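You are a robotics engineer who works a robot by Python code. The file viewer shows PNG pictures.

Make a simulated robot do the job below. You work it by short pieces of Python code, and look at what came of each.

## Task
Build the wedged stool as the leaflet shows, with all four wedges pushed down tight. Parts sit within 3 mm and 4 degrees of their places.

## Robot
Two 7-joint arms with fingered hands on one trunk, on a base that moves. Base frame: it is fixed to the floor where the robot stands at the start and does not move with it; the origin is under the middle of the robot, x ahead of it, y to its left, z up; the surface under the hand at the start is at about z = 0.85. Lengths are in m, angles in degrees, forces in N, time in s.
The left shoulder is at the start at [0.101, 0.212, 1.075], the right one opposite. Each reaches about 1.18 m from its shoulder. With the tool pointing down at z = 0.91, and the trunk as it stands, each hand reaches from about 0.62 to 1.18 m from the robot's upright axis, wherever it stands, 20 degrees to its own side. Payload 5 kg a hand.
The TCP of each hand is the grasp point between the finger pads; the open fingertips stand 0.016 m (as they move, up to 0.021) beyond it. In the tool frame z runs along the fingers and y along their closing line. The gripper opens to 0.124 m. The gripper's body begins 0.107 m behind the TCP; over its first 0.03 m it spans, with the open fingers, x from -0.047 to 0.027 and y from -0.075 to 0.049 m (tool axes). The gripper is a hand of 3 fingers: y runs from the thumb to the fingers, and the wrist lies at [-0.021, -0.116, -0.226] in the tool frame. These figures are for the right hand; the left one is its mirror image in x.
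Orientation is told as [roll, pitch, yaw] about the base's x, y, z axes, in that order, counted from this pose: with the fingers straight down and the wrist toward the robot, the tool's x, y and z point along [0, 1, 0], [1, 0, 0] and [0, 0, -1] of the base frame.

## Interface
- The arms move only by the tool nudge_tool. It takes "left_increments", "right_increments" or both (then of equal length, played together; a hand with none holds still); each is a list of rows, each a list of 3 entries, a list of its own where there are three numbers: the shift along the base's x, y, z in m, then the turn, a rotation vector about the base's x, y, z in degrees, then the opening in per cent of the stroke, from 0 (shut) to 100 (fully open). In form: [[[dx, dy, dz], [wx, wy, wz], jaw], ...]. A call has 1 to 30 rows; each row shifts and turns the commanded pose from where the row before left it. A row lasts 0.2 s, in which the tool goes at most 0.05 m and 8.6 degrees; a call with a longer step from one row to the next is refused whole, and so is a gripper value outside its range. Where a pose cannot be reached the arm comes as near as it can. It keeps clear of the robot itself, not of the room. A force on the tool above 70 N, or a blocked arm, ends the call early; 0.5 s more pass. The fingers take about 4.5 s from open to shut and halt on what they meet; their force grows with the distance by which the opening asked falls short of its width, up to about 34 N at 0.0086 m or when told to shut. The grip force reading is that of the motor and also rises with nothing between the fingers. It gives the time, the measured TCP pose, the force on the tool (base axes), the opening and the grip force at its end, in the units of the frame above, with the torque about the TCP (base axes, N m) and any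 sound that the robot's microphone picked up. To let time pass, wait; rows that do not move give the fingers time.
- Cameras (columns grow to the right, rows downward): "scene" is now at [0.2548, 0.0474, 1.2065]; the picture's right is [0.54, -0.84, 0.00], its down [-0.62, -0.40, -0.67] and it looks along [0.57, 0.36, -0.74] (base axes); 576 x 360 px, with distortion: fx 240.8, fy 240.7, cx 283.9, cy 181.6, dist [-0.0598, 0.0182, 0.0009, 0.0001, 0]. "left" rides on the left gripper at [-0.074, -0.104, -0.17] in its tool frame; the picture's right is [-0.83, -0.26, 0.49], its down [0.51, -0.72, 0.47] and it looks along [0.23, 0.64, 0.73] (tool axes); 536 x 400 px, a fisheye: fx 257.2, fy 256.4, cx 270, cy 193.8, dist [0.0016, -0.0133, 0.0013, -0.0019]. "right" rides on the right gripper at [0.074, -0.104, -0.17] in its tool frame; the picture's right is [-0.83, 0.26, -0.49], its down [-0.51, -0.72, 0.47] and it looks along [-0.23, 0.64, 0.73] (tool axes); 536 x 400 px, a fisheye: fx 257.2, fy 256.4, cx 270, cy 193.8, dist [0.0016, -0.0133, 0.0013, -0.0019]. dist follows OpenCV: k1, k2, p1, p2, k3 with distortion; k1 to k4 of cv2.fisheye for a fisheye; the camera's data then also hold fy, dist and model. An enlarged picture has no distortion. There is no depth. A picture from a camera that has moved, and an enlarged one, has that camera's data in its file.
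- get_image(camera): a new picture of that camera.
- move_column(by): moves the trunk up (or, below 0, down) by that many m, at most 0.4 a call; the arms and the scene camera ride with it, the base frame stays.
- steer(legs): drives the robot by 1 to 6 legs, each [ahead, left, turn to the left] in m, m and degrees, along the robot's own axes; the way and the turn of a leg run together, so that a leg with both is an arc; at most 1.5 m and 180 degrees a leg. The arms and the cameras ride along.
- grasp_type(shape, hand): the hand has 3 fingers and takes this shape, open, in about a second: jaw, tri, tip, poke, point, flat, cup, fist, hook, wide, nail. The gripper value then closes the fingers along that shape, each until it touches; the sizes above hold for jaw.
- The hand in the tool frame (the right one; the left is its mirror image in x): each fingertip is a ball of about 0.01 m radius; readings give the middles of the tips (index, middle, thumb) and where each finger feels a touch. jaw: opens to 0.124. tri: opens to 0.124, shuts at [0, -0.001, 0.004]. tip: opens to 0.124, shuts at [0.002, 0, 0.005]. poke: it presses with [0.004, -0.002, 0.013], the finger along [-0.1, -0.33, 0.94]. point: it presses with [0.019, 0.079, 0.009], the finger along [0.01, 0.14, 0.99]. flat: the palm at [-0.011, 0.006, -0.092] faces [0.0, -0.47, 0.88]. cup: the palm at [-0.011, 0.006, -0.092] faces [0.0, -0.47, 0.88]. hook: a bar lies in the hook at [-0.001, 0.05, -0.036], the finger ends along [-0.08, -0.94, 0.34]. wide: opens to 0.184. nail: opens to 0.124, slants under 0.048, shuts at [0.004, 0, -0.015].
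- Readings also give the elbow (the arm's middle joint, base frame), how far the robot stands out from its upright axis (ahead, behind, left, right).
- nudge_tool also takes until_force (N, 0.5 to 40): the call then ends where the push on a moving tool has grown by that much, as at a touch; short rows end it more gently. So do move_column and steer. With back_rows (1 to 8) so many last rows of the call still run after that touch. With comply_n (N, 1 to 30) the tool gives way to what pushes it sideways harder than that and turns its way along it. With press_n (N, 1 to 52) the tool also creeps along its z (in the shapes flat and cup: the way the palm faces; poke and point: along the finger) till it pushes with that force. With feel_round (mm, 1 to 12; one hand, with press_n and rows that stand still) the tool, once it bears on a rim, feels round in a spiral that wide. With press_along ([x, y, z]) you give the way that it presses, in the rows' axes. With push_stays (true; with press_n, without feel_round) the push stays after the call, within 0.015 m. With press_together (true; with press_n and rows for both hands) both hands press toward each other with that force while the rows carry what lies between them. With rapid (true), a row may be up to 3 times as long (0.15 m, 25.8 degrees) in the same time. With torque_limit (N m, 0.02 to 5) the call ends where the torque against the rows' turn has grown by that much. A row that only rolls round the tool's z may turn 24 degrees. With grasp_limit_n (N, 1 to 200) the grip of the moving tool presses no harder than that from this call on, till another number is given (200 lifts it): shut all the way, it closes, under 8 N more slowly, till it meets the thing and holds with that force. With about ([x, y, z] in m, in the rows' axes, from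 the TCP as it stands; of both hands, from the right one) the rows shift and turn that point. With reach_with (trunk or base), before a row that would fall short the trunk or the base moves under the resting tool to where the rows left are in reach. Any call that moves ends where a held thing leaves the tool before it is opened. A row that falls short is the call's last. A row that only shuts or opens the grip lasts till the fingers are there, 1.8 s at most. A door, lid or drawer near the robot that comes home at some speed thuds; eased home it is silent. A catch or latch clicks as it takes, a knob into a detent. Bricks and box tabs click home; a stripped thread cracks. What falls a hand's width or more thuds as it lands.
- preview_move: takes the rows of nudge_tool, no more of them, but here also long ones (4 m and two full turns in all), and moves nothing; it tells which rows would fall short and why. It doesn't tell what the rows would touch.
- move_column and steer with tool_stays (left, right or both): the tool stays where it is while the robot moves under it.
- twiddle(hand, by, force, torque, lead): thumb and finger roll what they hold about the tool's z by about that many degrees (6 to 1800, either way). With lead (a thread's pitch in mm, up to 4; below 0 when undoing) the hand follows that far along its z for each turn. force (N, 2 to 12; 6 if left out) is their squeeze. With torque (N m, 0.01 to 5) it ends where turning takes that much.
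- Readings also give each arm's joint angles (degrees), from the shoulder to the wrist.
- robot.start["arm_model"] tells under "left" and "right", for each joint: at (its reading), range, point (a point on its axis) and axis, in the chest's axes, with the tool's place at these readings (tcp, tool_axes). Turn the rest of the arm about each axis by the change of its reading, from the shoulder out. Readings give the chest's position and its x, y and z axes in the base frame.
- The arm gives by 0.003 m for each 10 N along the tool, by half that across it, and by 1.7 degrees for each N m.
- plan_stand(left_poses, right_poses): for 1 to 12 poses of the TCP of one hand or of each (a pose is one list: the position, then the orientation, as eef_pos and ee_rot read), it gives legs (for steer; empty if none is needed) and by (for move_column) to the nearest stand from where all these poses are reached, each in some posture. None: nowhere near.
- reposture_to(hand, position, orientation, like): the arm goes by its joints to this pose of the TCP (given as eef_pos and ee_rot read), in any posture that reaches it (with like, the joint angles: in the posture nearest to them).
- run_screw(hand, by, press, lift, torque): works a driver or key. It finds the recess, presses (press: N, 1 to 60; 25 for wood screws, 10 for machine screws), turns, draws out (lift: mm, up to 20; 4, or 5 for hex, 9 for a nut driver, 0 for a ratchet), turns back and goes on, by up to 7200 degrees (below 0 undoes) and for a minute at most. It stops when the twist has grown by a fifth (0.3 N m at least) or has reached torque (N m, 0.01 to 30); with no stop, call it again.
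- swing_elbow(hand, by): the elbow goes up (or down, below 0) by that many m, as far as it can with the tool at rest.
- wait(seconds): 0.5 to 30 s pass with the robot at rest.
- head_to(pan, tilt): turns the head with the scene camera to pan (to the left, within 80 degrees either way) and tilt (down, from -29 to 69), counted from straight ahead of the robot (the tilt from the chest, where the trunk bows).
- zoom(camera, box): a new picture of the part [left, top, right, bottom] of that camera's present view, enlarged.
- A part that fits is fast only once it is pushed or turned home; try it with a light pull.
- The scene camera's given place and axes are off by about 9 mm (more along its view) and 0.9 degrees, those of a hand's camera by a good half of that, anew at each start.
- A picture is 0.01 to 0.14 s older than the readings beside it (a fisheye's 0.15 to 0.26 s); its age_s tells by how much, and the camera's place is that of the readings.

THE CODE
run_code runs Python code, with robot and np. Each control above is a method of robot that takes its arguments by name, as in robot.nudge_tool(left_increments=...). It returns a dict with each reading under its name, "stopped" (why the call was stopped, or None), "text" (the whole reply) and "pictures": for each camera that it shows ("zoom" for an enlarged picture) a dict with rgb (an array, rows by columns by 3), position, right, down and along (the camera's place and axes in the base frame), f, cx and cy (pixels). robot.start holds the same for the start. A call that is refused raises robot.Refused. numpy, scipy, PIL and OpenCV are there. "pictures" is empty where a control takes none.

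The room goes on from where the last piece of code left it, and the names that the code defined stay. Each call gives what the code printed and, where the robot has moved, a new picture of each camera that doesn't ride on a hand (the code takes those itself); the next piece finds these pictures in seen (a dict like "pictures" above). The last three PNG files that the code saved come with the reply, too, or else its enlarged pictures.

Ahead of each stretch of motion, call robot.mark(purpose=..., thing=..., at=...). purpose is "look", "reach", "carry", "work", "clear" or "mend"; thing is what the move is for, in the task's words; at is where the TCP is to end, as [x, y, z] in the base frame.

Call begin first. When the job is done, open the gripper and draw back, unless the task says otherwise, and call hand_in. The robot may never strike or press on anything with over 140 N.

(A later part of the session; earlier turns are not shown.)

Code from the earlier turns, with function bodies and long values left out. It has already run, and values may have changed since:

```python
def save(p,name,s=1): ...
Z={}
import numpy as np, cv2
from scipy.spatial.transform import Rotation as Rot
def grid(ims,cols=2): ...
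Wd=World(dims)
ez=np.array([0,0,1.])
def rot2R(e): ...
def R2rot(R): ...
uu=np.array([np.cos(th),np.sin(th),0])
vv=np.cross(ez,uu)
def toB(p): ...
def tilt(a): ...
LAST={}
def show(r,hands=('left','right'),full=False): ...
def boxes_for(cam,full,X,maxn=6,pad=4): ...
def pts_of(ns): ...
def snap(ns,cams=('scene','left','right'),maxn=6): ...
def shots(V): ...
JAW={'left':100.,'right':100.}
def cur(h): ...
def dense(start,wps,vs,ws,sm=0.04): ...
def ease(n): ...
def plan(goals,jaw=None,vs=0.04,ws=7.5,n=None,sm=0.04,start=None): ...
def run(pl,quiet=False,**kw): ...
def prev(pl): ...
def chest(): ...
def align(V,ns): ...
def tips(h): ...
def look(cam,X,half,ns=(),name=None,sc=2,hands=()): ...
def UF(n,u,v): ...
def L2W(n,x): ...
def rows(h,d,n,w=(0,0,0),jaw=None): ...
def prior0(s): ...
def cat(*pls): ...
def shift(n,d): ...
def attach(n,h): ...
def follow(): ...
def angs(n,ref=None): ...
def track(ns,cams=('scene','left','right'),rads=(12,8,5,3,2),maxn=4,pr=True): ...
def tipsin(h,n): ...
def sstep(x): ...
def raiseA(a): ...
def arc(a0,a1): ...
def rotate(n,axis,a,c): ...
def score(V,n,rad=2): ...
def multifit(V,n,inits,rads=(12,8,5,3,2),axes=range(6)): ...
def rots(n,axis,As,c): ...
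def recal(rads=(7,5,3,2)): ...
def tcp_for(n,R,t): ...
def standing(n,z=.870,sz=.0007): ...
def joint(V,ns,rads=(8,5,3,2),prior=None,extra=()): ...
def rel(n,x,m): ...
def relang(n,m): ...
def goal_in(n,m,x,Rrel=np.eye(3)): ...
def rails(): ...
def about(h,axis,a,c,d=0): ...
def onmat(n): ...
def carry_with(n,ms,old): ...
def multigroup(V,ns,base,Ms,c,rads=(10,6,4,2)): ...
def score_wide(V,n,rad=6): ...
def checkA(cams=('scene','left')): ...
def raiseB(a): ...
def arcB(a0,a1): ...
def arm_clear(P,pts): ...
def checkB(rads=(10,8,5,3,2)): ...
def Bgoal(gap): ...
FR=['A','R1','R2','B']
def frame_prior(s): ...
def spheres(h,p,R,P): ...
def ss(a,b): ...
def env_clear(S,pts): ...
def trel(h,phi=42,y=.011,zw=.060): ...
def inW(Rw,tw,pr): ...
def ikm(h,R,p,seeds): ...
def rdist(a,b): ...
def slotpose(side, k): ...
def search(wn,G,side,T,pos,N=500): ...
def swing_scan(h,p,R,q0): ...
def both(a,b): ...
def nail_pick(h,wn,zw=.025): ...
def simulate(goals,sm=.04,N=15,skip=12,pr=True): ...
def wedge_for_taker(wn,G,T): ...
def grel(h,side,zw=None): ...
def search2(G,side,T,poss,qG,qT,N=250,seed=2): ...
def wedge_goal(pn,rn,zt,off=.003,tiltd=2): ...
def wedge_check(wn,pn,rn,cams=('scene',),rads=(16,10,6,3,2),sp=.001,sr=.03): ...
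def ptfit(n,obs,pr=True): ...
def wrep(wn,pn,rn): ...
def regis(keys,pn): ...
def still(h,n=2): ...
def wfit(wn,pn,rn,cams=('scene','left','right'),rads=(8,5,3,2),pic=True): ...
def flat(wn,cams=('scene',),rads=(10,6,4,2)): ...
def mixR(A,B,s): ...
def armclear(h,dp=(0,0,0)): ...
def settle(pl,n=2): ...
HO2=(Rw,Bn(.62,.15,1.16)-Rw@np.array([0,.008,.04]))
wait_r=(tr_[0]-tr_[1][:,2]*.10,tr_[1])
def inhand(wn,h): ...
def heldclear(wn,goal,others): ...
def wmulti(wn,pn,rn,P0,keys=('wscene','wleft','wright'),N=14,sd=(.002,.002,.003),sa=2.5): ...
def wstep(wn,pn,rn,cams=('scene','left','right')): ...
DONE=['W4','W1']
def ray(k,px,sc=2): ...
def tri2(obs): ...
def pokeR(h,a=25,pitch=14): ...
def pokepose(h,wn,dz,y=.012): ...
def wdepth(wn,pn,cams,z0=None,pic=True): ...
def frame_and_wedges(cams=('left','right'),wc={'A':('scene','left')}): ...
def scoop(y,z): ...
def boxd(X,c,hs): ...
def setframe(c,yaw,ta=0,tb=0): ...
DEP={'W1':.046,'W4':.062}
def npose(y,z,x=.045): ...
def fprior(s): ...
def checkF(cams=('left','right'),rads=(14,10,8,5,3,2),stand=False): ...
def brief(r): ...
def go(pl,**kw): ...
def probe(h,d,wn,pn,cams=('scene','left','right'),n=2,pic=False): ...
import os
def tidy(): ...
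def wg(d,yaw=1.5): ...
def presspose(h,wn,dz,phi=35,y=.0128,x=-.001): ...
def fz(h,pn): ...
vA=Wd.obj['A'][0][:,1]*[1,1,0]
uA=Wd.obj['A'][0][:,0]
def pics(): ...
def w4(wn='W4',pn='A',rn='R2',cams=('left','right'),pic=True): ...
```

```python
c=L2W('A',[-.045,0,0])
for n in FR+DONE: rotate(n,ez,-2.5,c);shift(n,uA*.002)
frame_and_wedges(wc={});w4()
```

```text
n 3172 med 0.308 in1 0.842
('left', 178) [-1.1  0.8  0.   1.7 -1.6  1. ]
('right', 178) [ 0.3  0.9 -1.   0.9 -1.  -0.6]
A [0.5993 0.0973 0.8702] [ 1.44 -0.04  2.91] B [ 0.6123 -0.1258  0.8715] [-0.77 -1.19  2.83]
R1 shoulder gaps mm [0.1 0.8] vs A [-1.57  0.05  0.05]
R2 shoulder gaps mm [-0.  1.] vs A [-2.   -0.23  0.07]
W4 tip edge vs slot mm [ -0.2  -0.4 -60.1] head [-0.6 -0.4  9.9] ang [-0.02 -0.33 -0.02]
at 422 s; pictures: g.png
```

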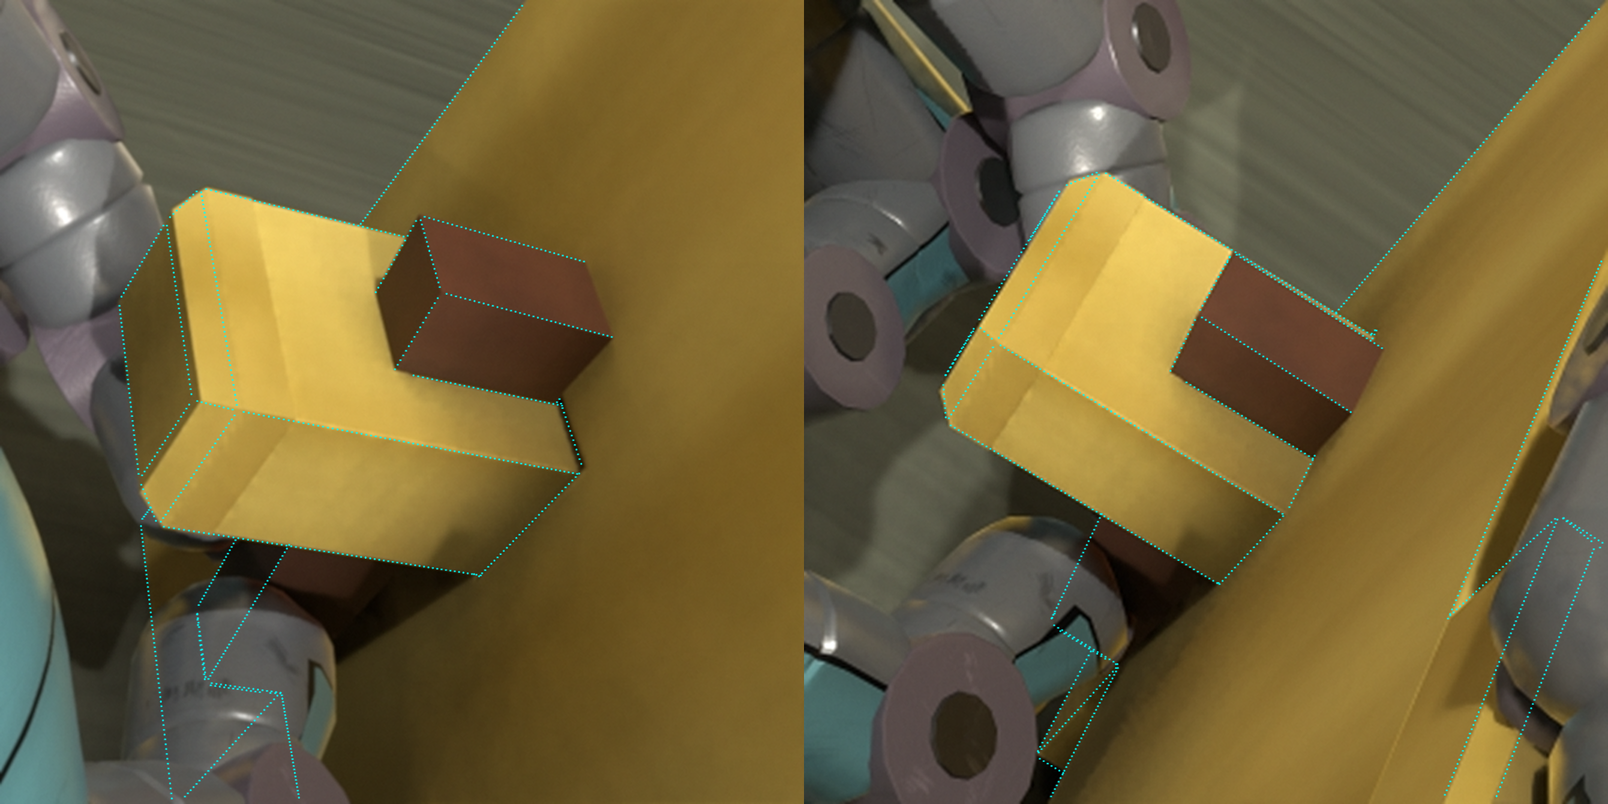

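```python
import time
r=probe('left',-uA*.0195+ez*.001,'W4','A',cams=None,n=4)
frame_and_wedges(wc={});w4(pic=False);ref={k:Z[k] for k in ('dleft','dright')}
t0=time.time();r=robot.wait(seconds=30);LAST.update(r);print('wall',time.time()-t0,r['time_s'],r['left_mean force'])
w4();im=wdepth('W1','A',('scene','left','right'));tidy()
```

```text
left [0.6453 0.1155 0.9054] F [8.2 1.8 4.1] gf 34.0 [[-0.0035, 0.0034, -0.0069], None, [0.0009, -0.0074, -0.0047]] []
n 3342 med 0.304 in1 0.856
('left', 180) [1.  0.7 0.9 4.  0.9 2.8]
('right', 180) [ 0.1 -1.   0.5  0.9  0.5  0.8]
A [0.5995 0.0974 0.8702] [ 1.32 -0.05  3.08] B [ 0.6129 -0.1254  0.872 ] [-0.87 -1.38  3.01]
R1 shoulder gaps mm [0.1 0.6] vs A [-1.6  -0.1  -0.07]
R2 shoulder gaps mm [0.  0.8] vs A [-2.05 -0.27 -0.02]
W4 tip edge vs slot mm [ -0.2  -0.5 -60.2] head [-0.5 -0.4  9.8] ang [-0.13 -0.27 -0.1 ]
wall 58.475321531295776 453.4 [6.24, 4.01, 3.22]
W4 tip edge vs slot mm [ -0.3  -0.4 -60.1] head [-0.6 -0.3  9.9] ang [-0.09 -0.28 -0.06]
W1 depth mm 47.9
at 453 s; pictures: scene, g.png
```

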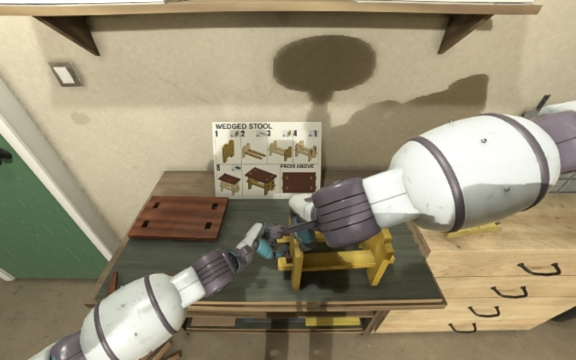

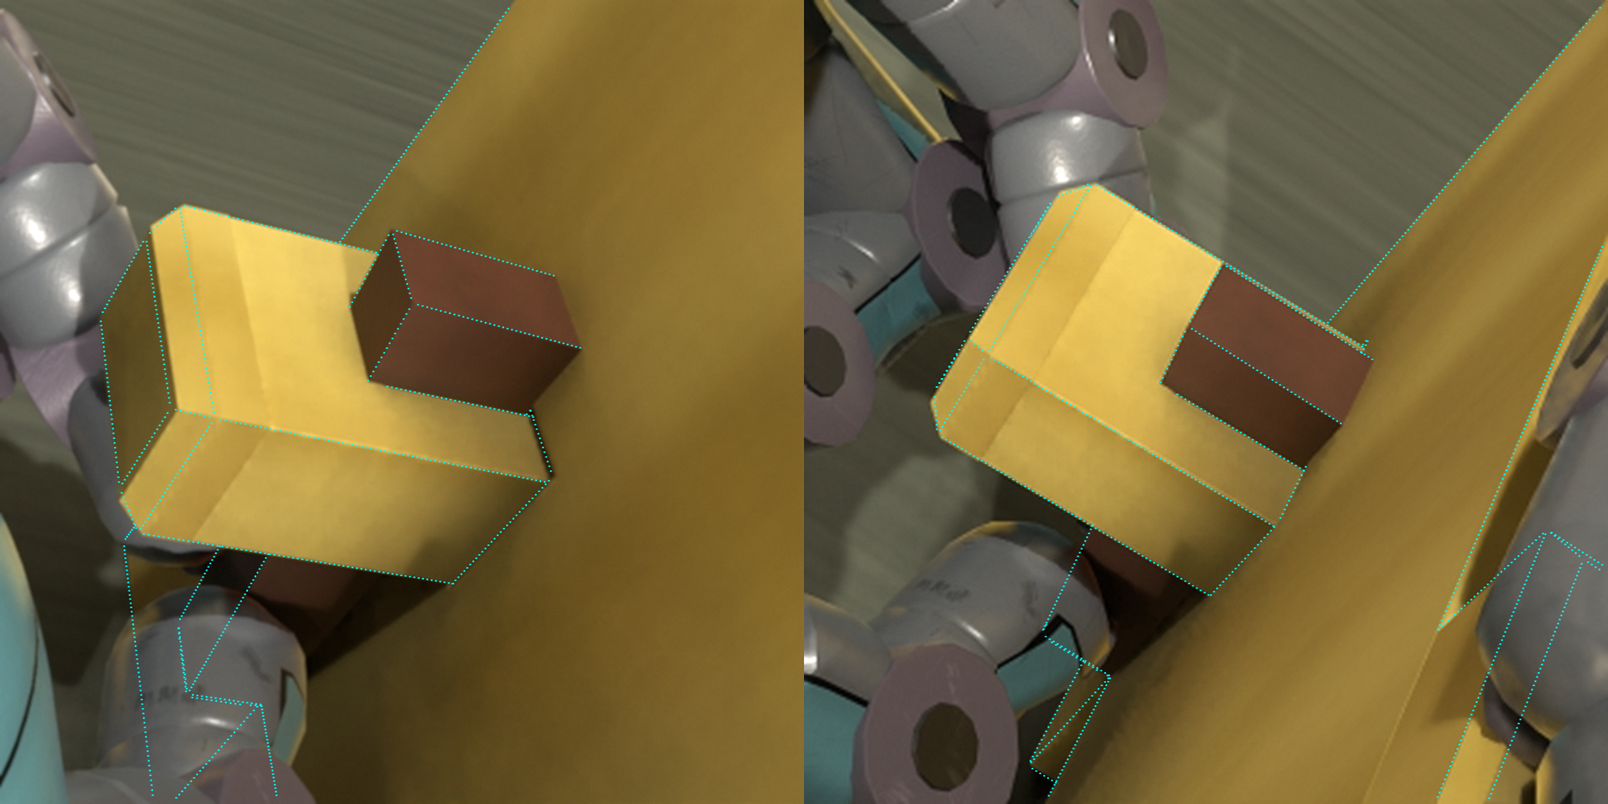

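```python
vA=Wd.obj['A'][0][:,1]*[1,1,0];uA=Wd.obj['A'][0][:,0];zA=Wd.obj['A'][0][:,2];DEP.update(W1=.0475,W4=.0605)
pL,RL=cur('left');pR,RR=cur('right')
g3=inW(*Wd.obj['W3'],grel('left','index'));hov=(g3[0]+ez*.046,g3[1]);print(toB(hov[0]),R2rot(hov[1]))
goals={'left':[(pL+vA*.07+ez*.005,RL),(pL+vA*.2+ez*.10-uu*.05,mixR(RL,hov[1],.45)),hov],'right':[(pR+ez*.09,RR),(wait_r[0]+ez*.024,wait_r[1])]}
simulate(goals,N=25);prev(plan(goals))
```

```text
[0.5461 0.6192 0.9095] [  0.      0.    -63.107]
L err 0.000 fingers -0.002 arm 0.036 table 0.055 leaflet 0.212 | R err 0.000 fingers -0.006 arm 0.070 table 0.259 leaflet 0.365 | hands 0.084 {'left': [85, 84, -101, 97, 126, -52, -84], 'right': [114, 68, -104, 135, 37, -17, 88]}
18 rows: every row is in reach
left fingertips at the last pose, as now bent (base frame): [[0.397, 0.708, 0.922], [0.409, 0.728, 0.977], [0.39, 0.732, 0.921]]
right fingertips at the last pose, as now bent (base frame): [[0.561, 0.191, 1.271], [0.57, 0.14, 1.296], [0.559, 0.179, 1.262]]
at 453 s; pictures: scene
```

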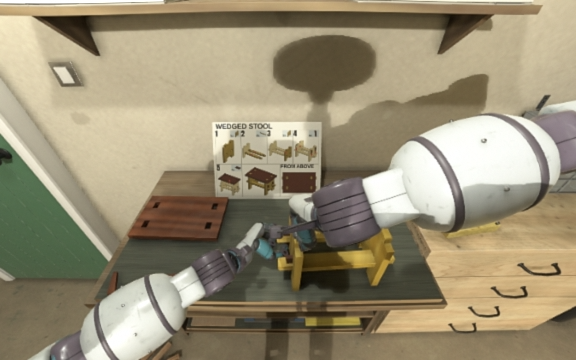

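```python
robot.mark(purpose='clear',thing='wedge',at=(pL+vA*.07).tolist())
r=run(rows('left',uA*.003,1,jaw=0),quiet=True)
r=run(rows('left',[0,0,0],1,jaw=18))
if r['left_finger_gap']<.015: r=run(rows('left',[0,0,0],1,jaw=18))
assert r['left_finger_gap']>.015
pL,RL=cur('left');goals['left'][0]=(pL+vA*.07+ez*.003,RL)
robot.mark(purpose='reach',thing='wedge',at=g3[0].tolist())
r=go(settle(plan(goals,jaw={'left':20},sm=.025),1))
r=robot.grasp_type(shape='tip',hand='right');LAST.update(r);JAW['right']=100
flat('W3',('left',),rads=(24,16,10,6,3,2));print(tipsin('left','W3'))
look('left',L2W('W3',[0,.007,.035]),80,ns=['W3'],name='a',hands=('left',));
```

```text
left uvz [0.6473 0.1172 0.9037] rot [-57.7, 0.2, 22.9] F [ 0.1 -0.1 -0.9] M [-0.02 -0.02  0.02] gap 0.023 gf 0.0 q [30.7, 42.6, -50.9, 114.6, 13.5, -31.0, 100.6] elb [0.21 0.64 1.02]
   | left_mean force: [0.07, 0.39, -0.43]
   | right_mean force: [2.98, -0.27, 49.89]
   | right_still pressing with: 52
   | left joints allow a turn about the tool's z of: [330.0, -130.0]
left uvz [0.5452 0.6173 0.9088] rot [-0.3, -0.2, -63.0] F [-0.3 -0.8  0.2] M [-0.02  0.02  0.  ] gap 0.0249 gf 0.0 q [62.4, 84.2, -75.9, 97.9, 123.4, -53.9, -81.7] elb [0.14 0.8  1.32]
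right uvz [0.5918 0.072  1.2507] rot [33.5, -29.6, 37.0] F [-0.1  0.6  0.4] M [-0.02  0.    0.04] gap 0.0021 gf 23.6 q [113.7, 68.5, -106.0, 135.9, 35.9, -17.6, 86.9] elb [ 0.28 -0.53  1.4 ]
   | left joints allow a turn about the tool's z of: [130.0, -40.0]
   | right joints allow a turn about the tool's z of: [180.0, -360.0]
n 195 med 0.171 in1 1.0
W3 [0.5644 0.6323 0.875 ] [[0.0, 0.0, -1.0], [0.25, -0.97, 0.0], [-0.97, -0.25, 0.0]]
[[-0.0486  0.0329  0.026 ]
 [-0.0906  0.0062  0.0088]
 [-0.0492 -0.0135  0.025 ]]
at 463 s; pictures: scene, a.png
```

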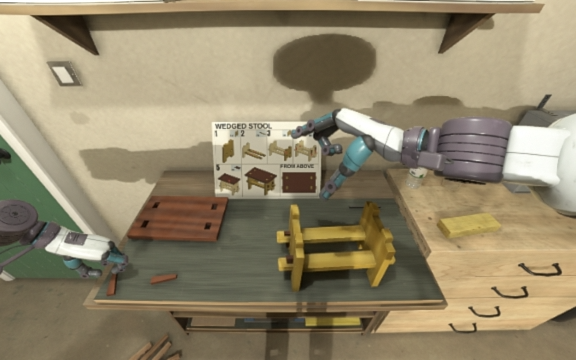

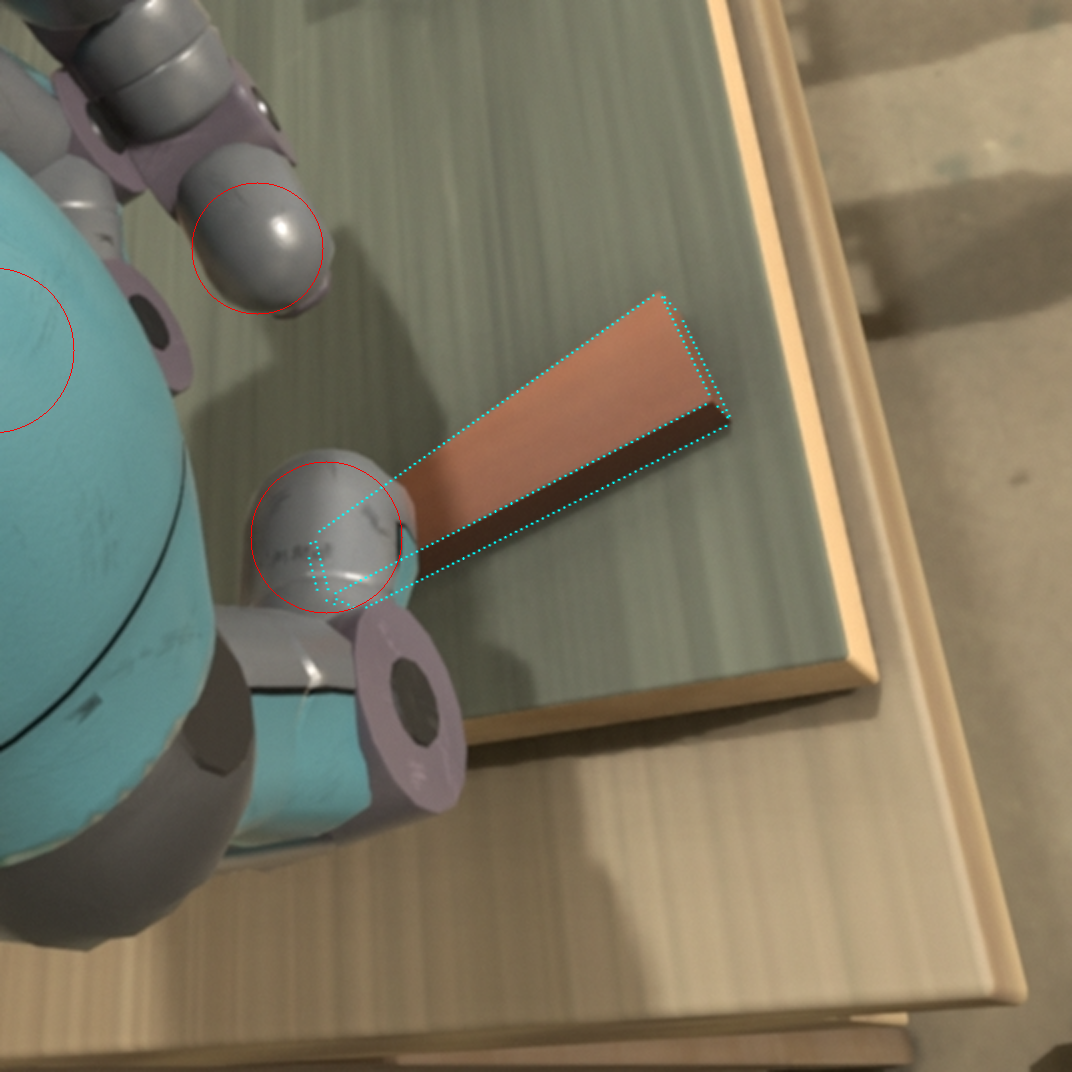

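```python
r=nail_pick('left','W3')
p,R=cur('left');pr_,Rr_=grel('left','index');Rw=R@Rr_.T;Wd.obj['W3']=(Rw,p-Rw@pr_);attach('W3','left')
look('left',L2W('W3',[0,.007,.035]),80,ns=['W3'],name='a');
gh=inW(*HO2,grel('left','index'));tr_=inW(*HO2,trel('right'));back=(tr_[0]-tr_[1][:,2]*.055,tr_[1])
goals={'left':[(p+ez*.12-vv*.08,mixR(R,gh[1],.25)),gh],'right':[back]}
simulate(goals,N=25);heldclear('W3',goals['left'],FR+['S']);prev(plan(goals))
save(robot.zoom(camera='scene',box=[238,165,284,194])['pictures']['zoom']['rgb'],'b.png',2)
```

```text
left uvz [0.5459 0.6196 0.8651] rot [-0.3, -0.2, -63.0] F [-0.1  0.6  1.3] M [-0.05  0.02 -0.04] gap 0.0253 gf 0.1 q [59.3, 81.8, -76.7, 94.7, 124.2, -51.3, -85.2] elb [0.15 0.8  1.3 ]
   | left_mean force: [0.14, 0.1, 0.15]
   | left_touch: [[-0.0096, 0.0174, -0.0049], -, -]
   | right_mean force: [0.24, -0.16, -0.19]
   | left joints allow a turn about the tool's z of: [130.0, -40.0]
[[-0.0052  0.0307  0.025 ]
 [-0.0472  0.004   0.0078]
 [-0.0058 -0.0157  0.024 ]]
left uvz [0.5457 0.6194 0.865 ] rot [-0.4, -0.2, -63.0] F [-0.9 -0.4  3.2] M [-0.01  0.01 -0.01] gap 0.0086 gf 4.4 q [59.3, 81.8, -76.6, 94.7, 124.2, -51.4, -85.2] elb [0.15 0.8  1.3 ]
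   | left_mean force: [0.4, -0.13, 2.44]
   | left_touch: [[-0.0074, 0.0057, -0.0116], -, [-0.0044, -0.0094, -0.0148]]
   | right_mean force: [-0.16, -0.06, -0.28]
   | left joints allow a turn about the tool's z of: [130.0, -40.0]
left uvz [0.5445 0.6188 0.8962] rot [-0.3, -0.2, -63.0] F [ 0.1 -0.5  0.1] M [0.01 0.02 0.01] gap 0.0083 gf 5.2 q [60.4, 83.6, -75.1, 97.0, 123.5, -53.2, -82.8] elb [0.14 0.8  1.31]
   | left_touch: [[-0.0058, 0.0053, -0.0139], -, [-0.0035, -0.0085, -0.0154]]
   | left joints allow a turn about the tool's z of: [130.0, -40.0]
[[-0.0065, 0.0136, -0.0138], [0.0128, -0.0037, -0.0694], [-0.0033, -0.0174, -0.0159]]
L err 0.000 fingers 0.075 arm 0.127 table 0.104 leaflet 0.222 | R err 0.000 fingers 0.138 arm 0.188 table 0.367 leaflet 0.414 | hands 0.047 {'left': [78, 41, -72, 88, 141, -74, -17], 'right': [100, 64, -97, 135, 22, -21, 96]}
held clearance [0.12  0.126 0.128 0.136 0.148 0.161 0.167 0.167 0.171 0.174 0.175 0.181 0.184 0.187 0.194 0.179 0.156 0.133 0.112 0.094 0.081]
16 rows: every row is in reach
left fingertips at the last pose, as now bent (base frame): [[0.588, 0.274, 1.151], [0.627, 0.319, 1.162], [0.575, 0.3, 1.147]]
right fingertips at the last pose, as now bent (base frame): [[0.617, 0.269, 1.256], [0.573, 0.183, 1.253], [0.517, 0.197, 1.183]]
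at 470 s; pictures: scene, a.png, b.png
```

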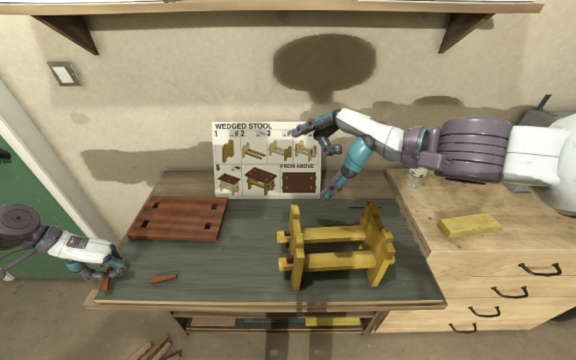

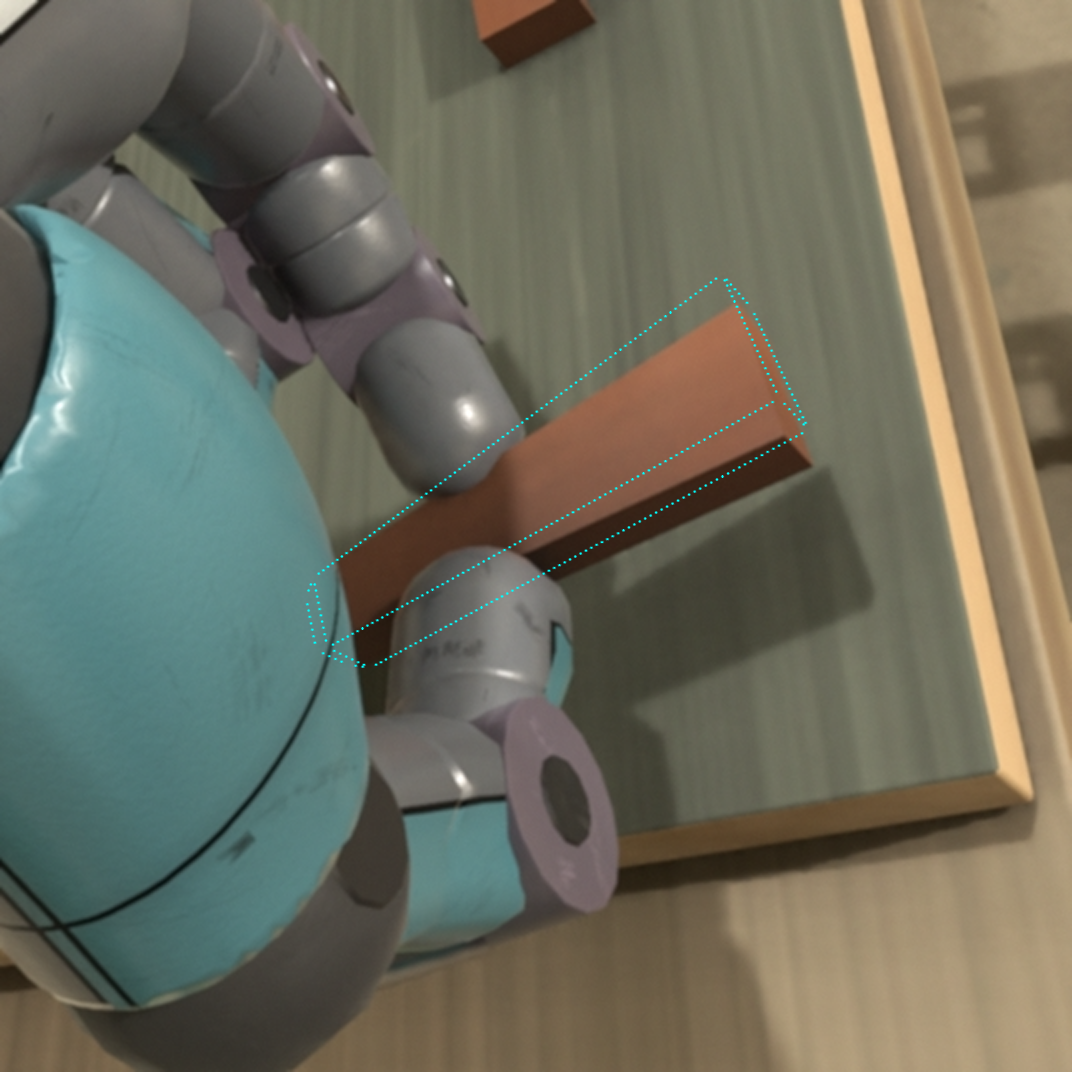

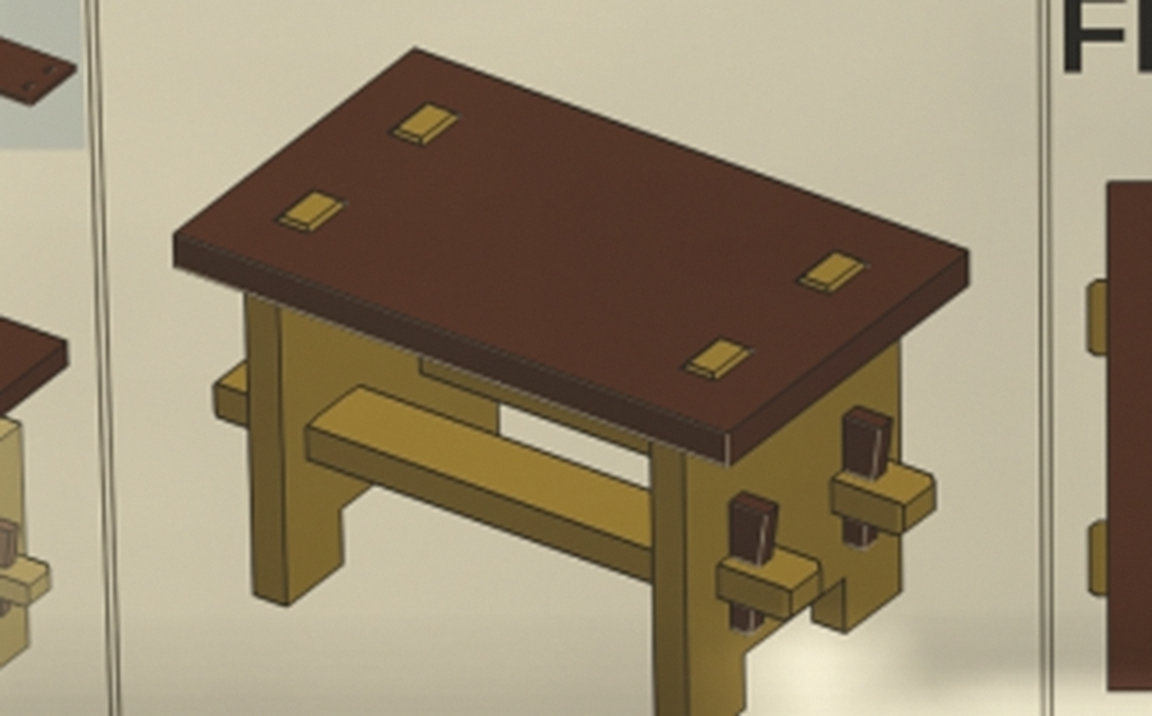

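```python
robot.mark(purpose='carry',thing='wedge',at=gh[0].tolist())
r=go(settle(plan(goals,vs=.035,jaw={'right':26})))
wedge_for_taker('W3','left','right')
X=L2W('W3',[0,.007,.04]);save(np.hstack([look('left',X,70,ns=['W3'],sc=1),look('right',X,60,ns=['W3'],sc=1)]),'a.png');look('scene',X,40,ns=['W3'],name='b');print(tipsin('left','W3'),tipsin('right','W3'))
```

```text
left uvz [0.6216 0.1495 1.1366] rot [-58.7, -6.2, -57.8] F [ 0.7 -0.1  0.2] M [-0.01 -0.01  0.03] gap 0.0083 gf 5.2 q [78.9, 40.9, -72.8, 87.6, 141.6, -74.5, -17.8] elb [0.43 0.62 1.22]
right uvz [0.6038 0.1057 1.221 ] rot [34.6, -31.0, 36.0] F [ 0.5 -0.1 -0.5] M [ 0.01 -0.03 -0.01] gap 0.0306 gf 0.0 q [100.5, 64.1, -96.8, 134.7, 22.6, -21.3, 95.3] elb [ 0.31 -0.51  1.36]
   | left_mean force: [0.07, 0.02, -0.01]
   | left_touch: [[-0.0059, 0.0053, -0.0141], -, [-0.0036, -0.0077, -0.0145]]
   | right_mean force: [0.05, -0.03, -0.13]
   | left joints allow a turn about the tool's z of: [70.0, -180.0]
   | right joints allow a turn about the tool's z of: [120.0, -360.0]
n 46 med 0.918 in1 0.543
n 41 med 0.962 in1 0.512
taker sees offset mm [-0.1 -0.2  0.1]
[[-0.004   0.0197  0.027 ]
 [-0.0579 -0.0028  0.0081]
 [-0.0033 -0.0115  0.0243]] [[-0.0331  0.0444  0.102 ]
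 [-0.0071  0.0997  0.1378]
 [ 0.0197  0.0505  0.1018]]
at 474 s; pictures: scene, a.png, b.png
```

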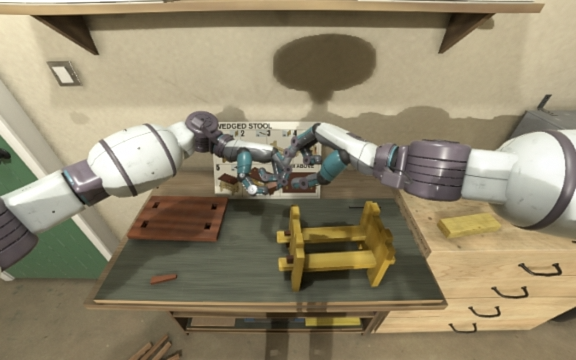

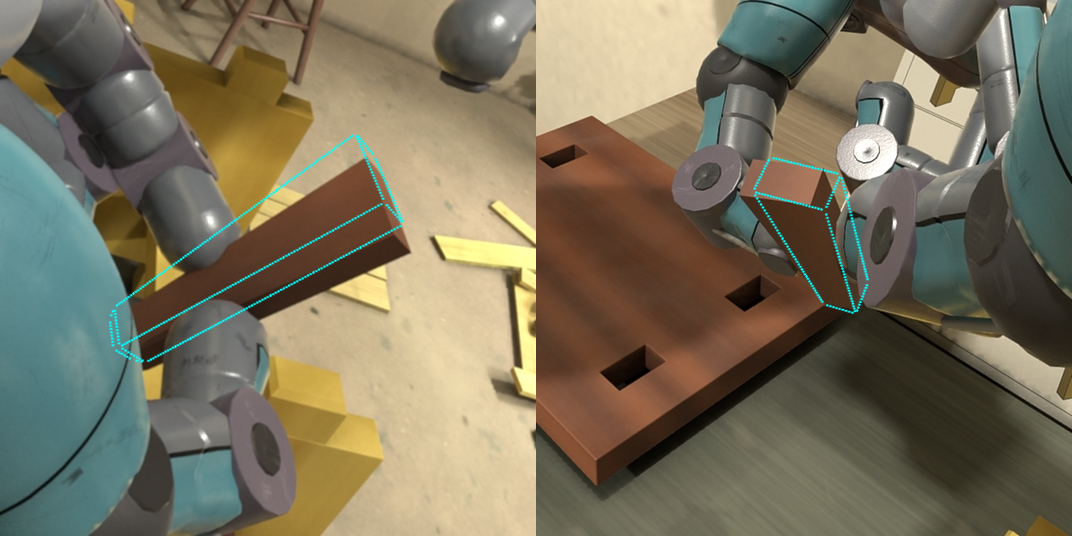

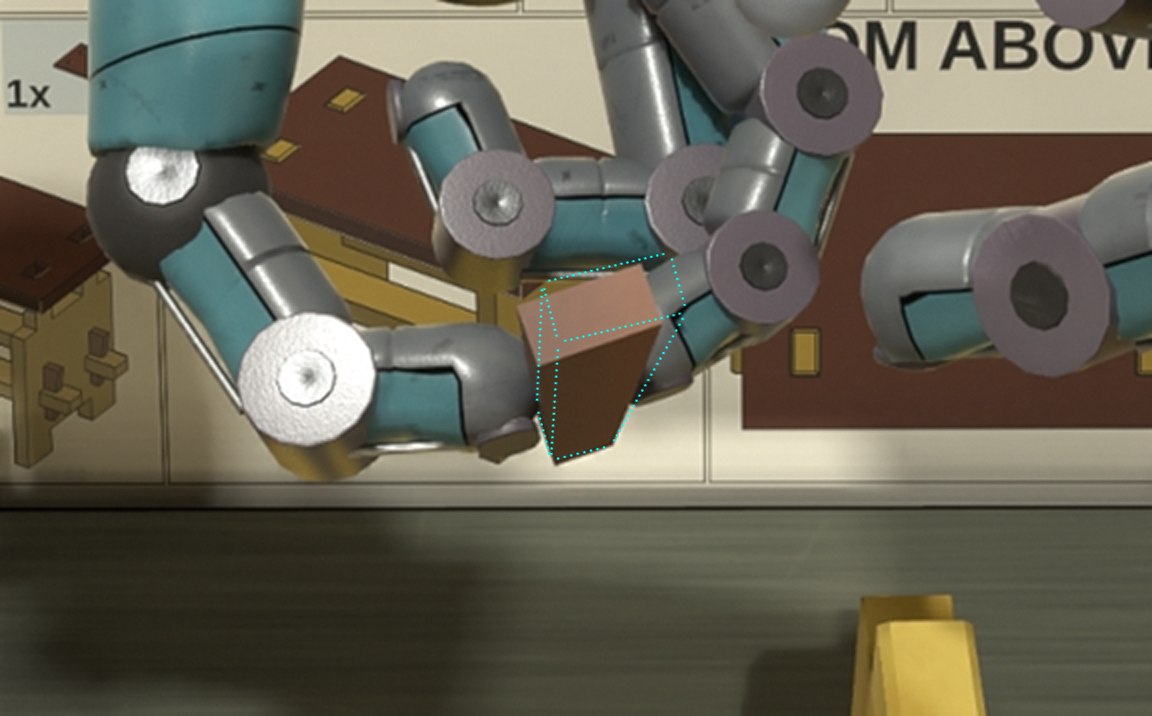

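```python
def wair(wn,G,T,N=16):
    follow();X=L2W(wn,[0,.007,.04]);look(G,X,70,name='a');look(T,X,44,name='c');look('scene',X,24,name='b')
    V=[Z['a'],Z['b']];P0=Wd.obj[wn];rng=np.random.default_rng(1);res=[];c=np.array([0,.007,.025])
    for i in range(N):
        R=Rot.from_rotvec(np.radians(rng.normal(0,3,3))*(i>0)).as_matrix()@P0[0];t=P0[1]+P0[0]@c-R@c+rng.normal(0,.0015,3)*(i>0);Wd.obj[wn]=(R,t)
        try: Wd.fit([(V+[Z['c']],[wn])],[('obj',wn)],rads=(16,12,8,5,3),verbose=False);res.append((score(V+[Z['c']],wn),Wd.obj[wn]))
        except Exception: pass
    Wd.obj[wn]=max(res,key=lambda x:x[0])[1];attach(wn,G);P0=Wd.obj[wn]
    try: Wd.fit([([Z['c']],[wn])],[('obj',wn,(0,1,2))],rads=(8,5,3,2),prior=lambda s:(s.obj[wn][1]-P0[1])/.0008)
    except Exception as e: print(e)
    print('taker offset',np.round((Wd.obj[wn][1]-P0[1])@P0[0]*1000,1));print(tipsin(G,wn),tipsin(T,wn))
    for f in 'abc': os.remove(f+'.png')
    save(grid([Wd.draw(Z[k],[wn],1) for k in 'abc'],3),'g.png')
rotate('W3',Wd.obj['W3'][0][:,0],3,L2W('W3',[0,0,0]));attach('W3','left')
wair('W3','left','right')
```

```text
n 106 med 0.261 in1 0.981
taker offset [0.1 0.1 0.2]
[[-0.0031  0.0211  0.0262]
 [-0.0582  0.0014  0.0081]
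 [-0.0047 -0.0101  0.0257]] [[-0.0311  0.0532  0.0988]
 [-0.0015  0.1088  0.1311]
 [ 0.022   0.0554  0.0991]]
at 474 s; pictures: g.png
```

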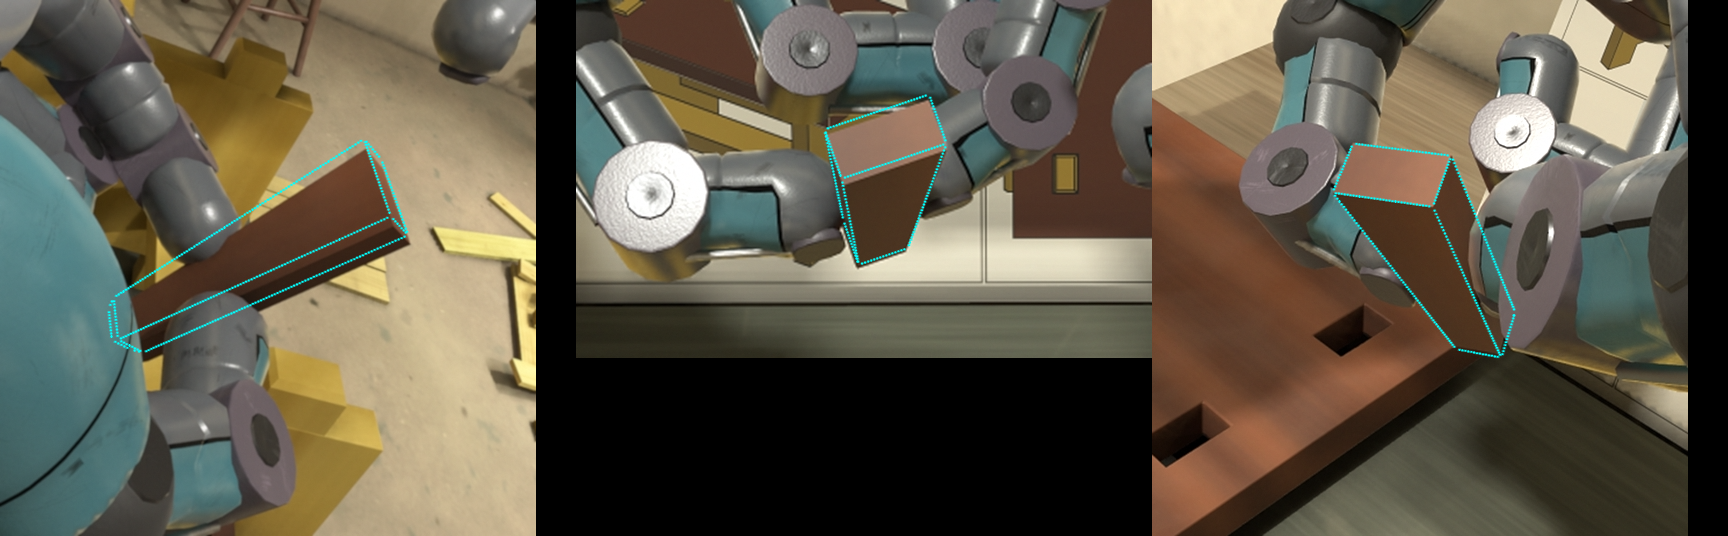

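```python
g=inW(*Wd.obj['W3'],trel('right',y=.012,zw=.0605))
robot.mark(purpose='reach',thing='wedge',at=g[0].tolist())
r=go(plan({'right':[g]},vs=.02),quiet=True);print(tipsin('right','W3'))
r=go(rows('right',[0,0,0],3,jaw=0),grasp_limit_n=10);show(r,['left']);print(tipsin('right','W3'))
assert r['right_finger_gap']>.004
r=run(rows('left',[0,0,0],2,jaw=24));show(r,['right'])
inhand('W3','right')
# plan onward
old=Wd.obj['W3']
setframe((Wd.obj['A'][1]+Wd.obj['B'][1])/2,3.0,2.2,0);frame_and_wedges(cams=('right',),wc={})
pL,RL=cur('left');pR,RR=cur('right');Rw1=Wd.obj['W3'][0]
g=tcp_for('W3',*wedge_goal('B','R2',.010,off=.006,tiltd=1.5));print(toB(g[0]),R2rot(g[1]))
flat('W2');g2=inW(*Wd.obj['W2'],grel('left','index'));print(toB(g2[0]),R2rot(g2[1]))
```

```text
[[-0.0279  0.0103  0.0618]
 [ 0.0031  0.0626  0.0981]
 [ 0.0252  0.0114  0.0617]]
right uvz [0.6092 0.1462 1.1805] rot [30.7, -31.8, 34.8] F [ 0.1  0.5 -0.3] M [0.01 0.01 0.01] gap 0.0051 gf 10.2 q [92.5, 57.2, -93.6, 134.6, 11.4, -31.9, 99.8] elb [ 0.35 -0.48  1.32]
   | left_mean force: [-0.06, 0.12, 0.22]
   | left_touch: [[-0.0062, 0.0048, -0.0147], -, [-0.0037, -0.0089, -0.0134]]
   | right_mean force: [-0.19, -0.18, -0.18]
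   | right_touch: [[0.0035, 0.0032, 0.0045], -, [-0.0004, -0.0068, 0.004]]
   | right joints allow a turn about the tool's z of: [110.0, -360.0]
left uvz [0.6212 0.1495 1.1367] rot [-58.7, -6.2, -57.8] F [-0.4  0.3  0.4] M [ 0.02 -0.    0.  ] gap 0.0084 gf 5.4 q [78.8, 40.9, -72.9, 87.6, 141.6, -74.5, -17.9] elb [0.43 0.62 1.23]
   | left_mean force: [-0.06, 0.12, 0.22]
   | left_touch: [[-0.0062, 0.0048, -0.0147], -, [-0.0037, -0.0089, -0.0134]]
   | right_mean force: [-0.19, -0.18, -0.18]
   | right_touch: [[0.0035, 0.0032, 0.0045], -, [-0.0004, -0.0068, 0.004]]
   | right joints allow a turn about the tool's z of: [110.0, -360.0]
[[-0.012   0.0078  0.0619]
 [ 0.0038  0.0713  0.1067]
 [ 0.0139  0.0118  0.0623]]
left uvz [0.6212 0.1495 1.1365] rot [-58.7, -6.2, -57.8] F [-0.3  0.6 -0.4] M [-0.01  0.01 -0.01] gap 0.0301 gf 0.1 q [78.8, 40.9, -72.9, 87.6, 141.6, -74.5, -17.9] elb [0.43 0.62 1.23]
   | left_mean force: [0.2, -0.09, 0.38]
   | right_mean force: [-0.08, -0.01, 0.14]
   | right_touch: [[0.0033, 0.0027, 0.0048], -, [0.0013, -0.0069, 0.0029]]
   | left joints allow a turn about the tool's z of: [70.0, -180.0]
right uvz [0.6091 0.1461 1.1808] rot [30.7, -31.8, 34.8] F [-1.2  1.   0.2] M [ 0.03 -0.01  0.  ] gap 0.0055 gf 10.0 q [92.5, 57.2, -93.6, 134.6, 11.4, -31.9, 99.8] elb [ 0.35 -0.48  1.32]
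   | left_mean force: [0.2, -0.09, 0.38]
   | right_mean force: [-0.08, -0.01, 0.14]
   | right_touch: [[0.0033, 0.0027, 0.0048], -, [0.0013, -0.0069, 0.0029]]
   | left joints allow a turn about the tool's z of: [70.0, -180.0]
n 22 med 0.192 in1 0.909
in hand moved [0.1 0.4 0.5] [0.6 0.7 4.6]
[[-0.012   0.0097  0.0625]
 [ 0.0064  0.0715  0.1076]
 [ 0.0137  0.0105  0.0623]]
n 2143 med 0.223 in1 0.928
('right', 186) [-0.1  0.3 -1.7 -0.2  1.  -1. ]
A [0.5989 0.0974 0.8702] [2.35 0.1  3.18] B [ 0.612  -0.1256  0.8692] [ 0.18 -0.06  3.19]
R1 shoulder gaps mm [0.  0.9] vs A [-2.07  0.04  0.11]
R2 shoulder gaps mm [-0.1  1. ] vs A [-2.05 -0.35  0.1 ]
[ 0.6594 -0.1545  1.0309] [44.5007  0.6896 10.7671]
n 83 med 0.065 in1 0.964
W2 [0.5616 0.4366 0.875 ] [[0.0, 0.0, -1.0], [-0.99, -0.13, 0.0], [-0.13, 0.99, 0.0]]
[0.552  0.4565 0.8635] [   0.       0.    -159.919]
at 480 s; pictures: scene, a.png
```

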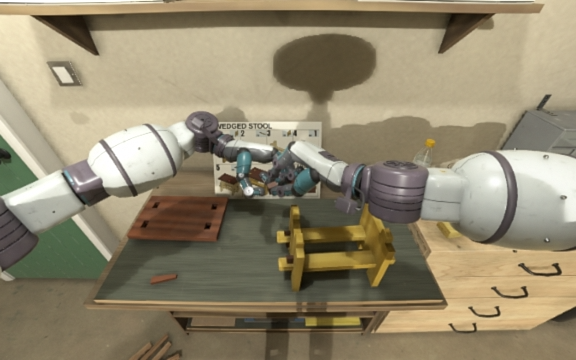

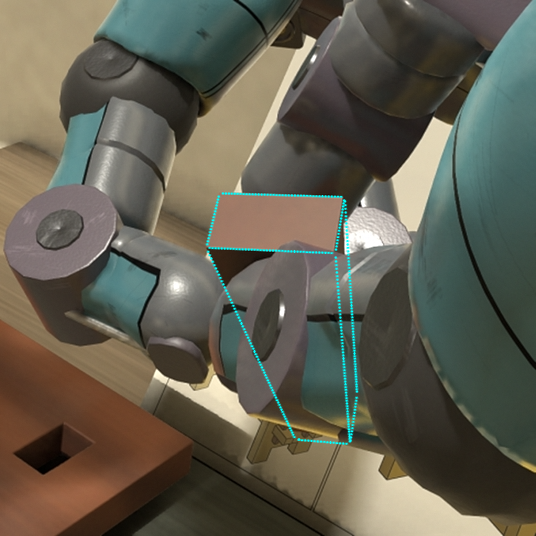

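```python
gup=tcp_for('W3',*wedge_goal('B','R2',.085,off=.018,tiltd=1.5))
hov2=(g2[0]+ez*.046,g2[1])
goals={'left':[(pL-Rw1[:,2]*.04-RL[:,2]*.008,RL),(pL-Rw1[:,2]*.04-RL[:,2]*.08,RL),(hov2[0]+ez*.10-vv*.05,mixR(RL,hov2[1],.75)),hov2],
       'right':[(pR+Rw1[:,2]*.03,RR),(gup[0]+ez*.05+vv*.05,mixR(RR,gup[1],.8)),gup]}
simulate(goals,N=30,sm=.02);heldclear('W3',goals['right'],FR+DONE);pl=plan(goals,vs=.035,ws=7,sm=.02,jaw={'left':lambda s:24 if s<.5 else 20});prev(pl)
```

```text
L err 0.000 fingers 0.058 arm 0.124 table 0.118 leaflet 0.148 | R err 0.000 fingers 0.045 arm 0.137 table 0.277 leaflet 0.333 | hands 0.021 {'left': [67, 57, -72, 99, 98, -107, -129], 'right': [115, 81, -120, 117, 97, -21, 44]}
held clearance [0.082 0.092 0.094 0.086 0.078 0.073 0.07  0.07  0.075 0.084 0.096 0.109 0.092 0.076 0.06  0.045 0.033 0.022 0.009 0.005 0.019]
22 rows: every row is in reach
left fingertips at the last pose, as now bent (base frame): [[0.416, 0.56, 0.924], [0.45, 0.553, 0.967], [0.464, 0.575, 0.926]]
right fingertips at the last pose, as now bent (base frame): [[0.69, -0.014, 1.104], [0.69, -0.08, 1.148], [0.666, -0.022, 1.104]]
at 480 s; pictures: scene
```

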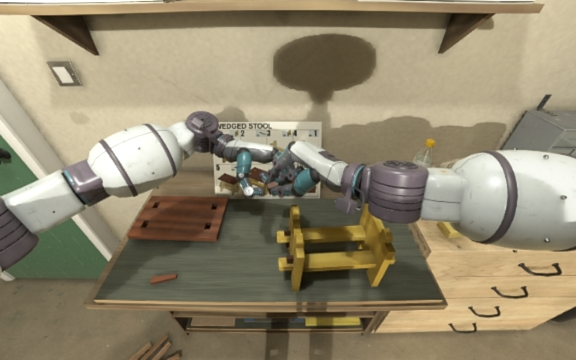

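```python
goals['right'][1]=(gup[0]+ez*.06+vv*.01,mixR(RR,gup[1],.9))
heldclear('W3',goals['right'],FR+DONE);pl=settle(plan(goals,vs=.035,ws=7,sm=.02,jaw={'left':lambda s:24 if s<.5 else 20}))
assert 'every row is in reach' in robot.preview_move(**pl)['text']
robot.mark(purpose='carry',thing='wedge',at=(g[0]-ez*.05).tolist())
r=go(pl);follow();P0=Wd.obj['W3']
frame_and_wedges(cams=('right',),wc={})
wfit('W3','B','R2',cams=('scene','right'),pic=False,rads=(16,10,6,3,2));wmulti('W3','B','R2',P0,keys=('wscene','wright'))
a=look('right',L2W('R2',[0,-.13,.009]),24,ns=FR);b=look('right',L2W('R1',[0,-.13,.009]),24,ns=FR);save(np.hstack([a,b]),'a.png',.7)
```

```text
held clearance [0.082 0.092 0.093 0.086 0.079 0.076 0.074 0.078 0.087 0.098 0.112 0.1   0.083 0.068 0.055 0.048 0.044 0.038 0.027 0.017 0.019]
left uvz [0.5527 0.456  0.9093] rot [-0.3, 0.0, -160.0] F [ 0.4 -0.5 -0.1] M [0.04 0.02 0.01] gap 0.0263 gf 0.0 q [73.5, 57.2, -80.5, 99.1, 101.0, -103.0, -129.5] elb [0.33 0.72 1.23]
right uvz [ 0.6624 -0.1656  1.1046] rot [44.1, 0.6, 11.0] F [ 0.5  0.3 -0.6] M [-0.   -0.02 -0.01] gap 0.0055 gf 9.9 q [113.3, 80.9, -117.3, 116.8, 97.4, -21.4, 43.6] elb [ 0.18 -0.56  1.37]
   | left_mean force: [-0.16, -0.03, -0.42]
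   | right_mean force: [0.3, 0.18, -0.27]
   | right_touch: [[0.0033, 0.0026, 0.0055], -, [0.0008, -0.0068, 0.0028]]
   | left joints allow a turn about the tool's z of: [60.0, -280.0]
   | right joints allow a turn about the tool's z of: [170.0, 0.0]
n 3620 med 0.233 in1 0.921
('right', 188) [-0.5 -0.5 -0.7 -1.   0.1 -1.5]
A [0.5994 0.0975 0.8702] [ 2.39 -0.05  3.26] B [ 0.6117 -0.1253  0.8698] [ 0.21 -0.13  3.15]
R1 shoulder gaps mm [0.2 0.4] vs A [-2.23 -0.02 -0.06]
R2 shoulder gaps mm [-0.   0.8] vs A [-2.28 -0.11 -0.08]
n 114 med 0.132 in1 0.947
W3 tip edge vs slot mm [-3.5 17.5 84. ] head [ -2.   19.5 154. ] ang [-1.56  1.29  0.96]
89.5 W3 tip edge vs slot mm [-3.5 17.6 84. ] head [ -2.   19.5 154. ] ang [-1.55  1.31  0.93]
89.5 W3 tip edge vs slot mm [-3.5 17.6 84. ] head [ -2.   19.5 154. ] ang [-1.55  1.31  0.94]
89.5 W3 tip edge vs slot mm [-3.5 17.6 84. ] head [ -2.   19.5 154. ] ang [-1.54  1.31  0.94]
90.5 W3 tip edge vs slot mm [-3.5 17.5 84. ] head [ -2.   19.5 154. ] ang [-1.57  1.29  0.94]
at 485 s; pictures: scene, g.png, a.png
```

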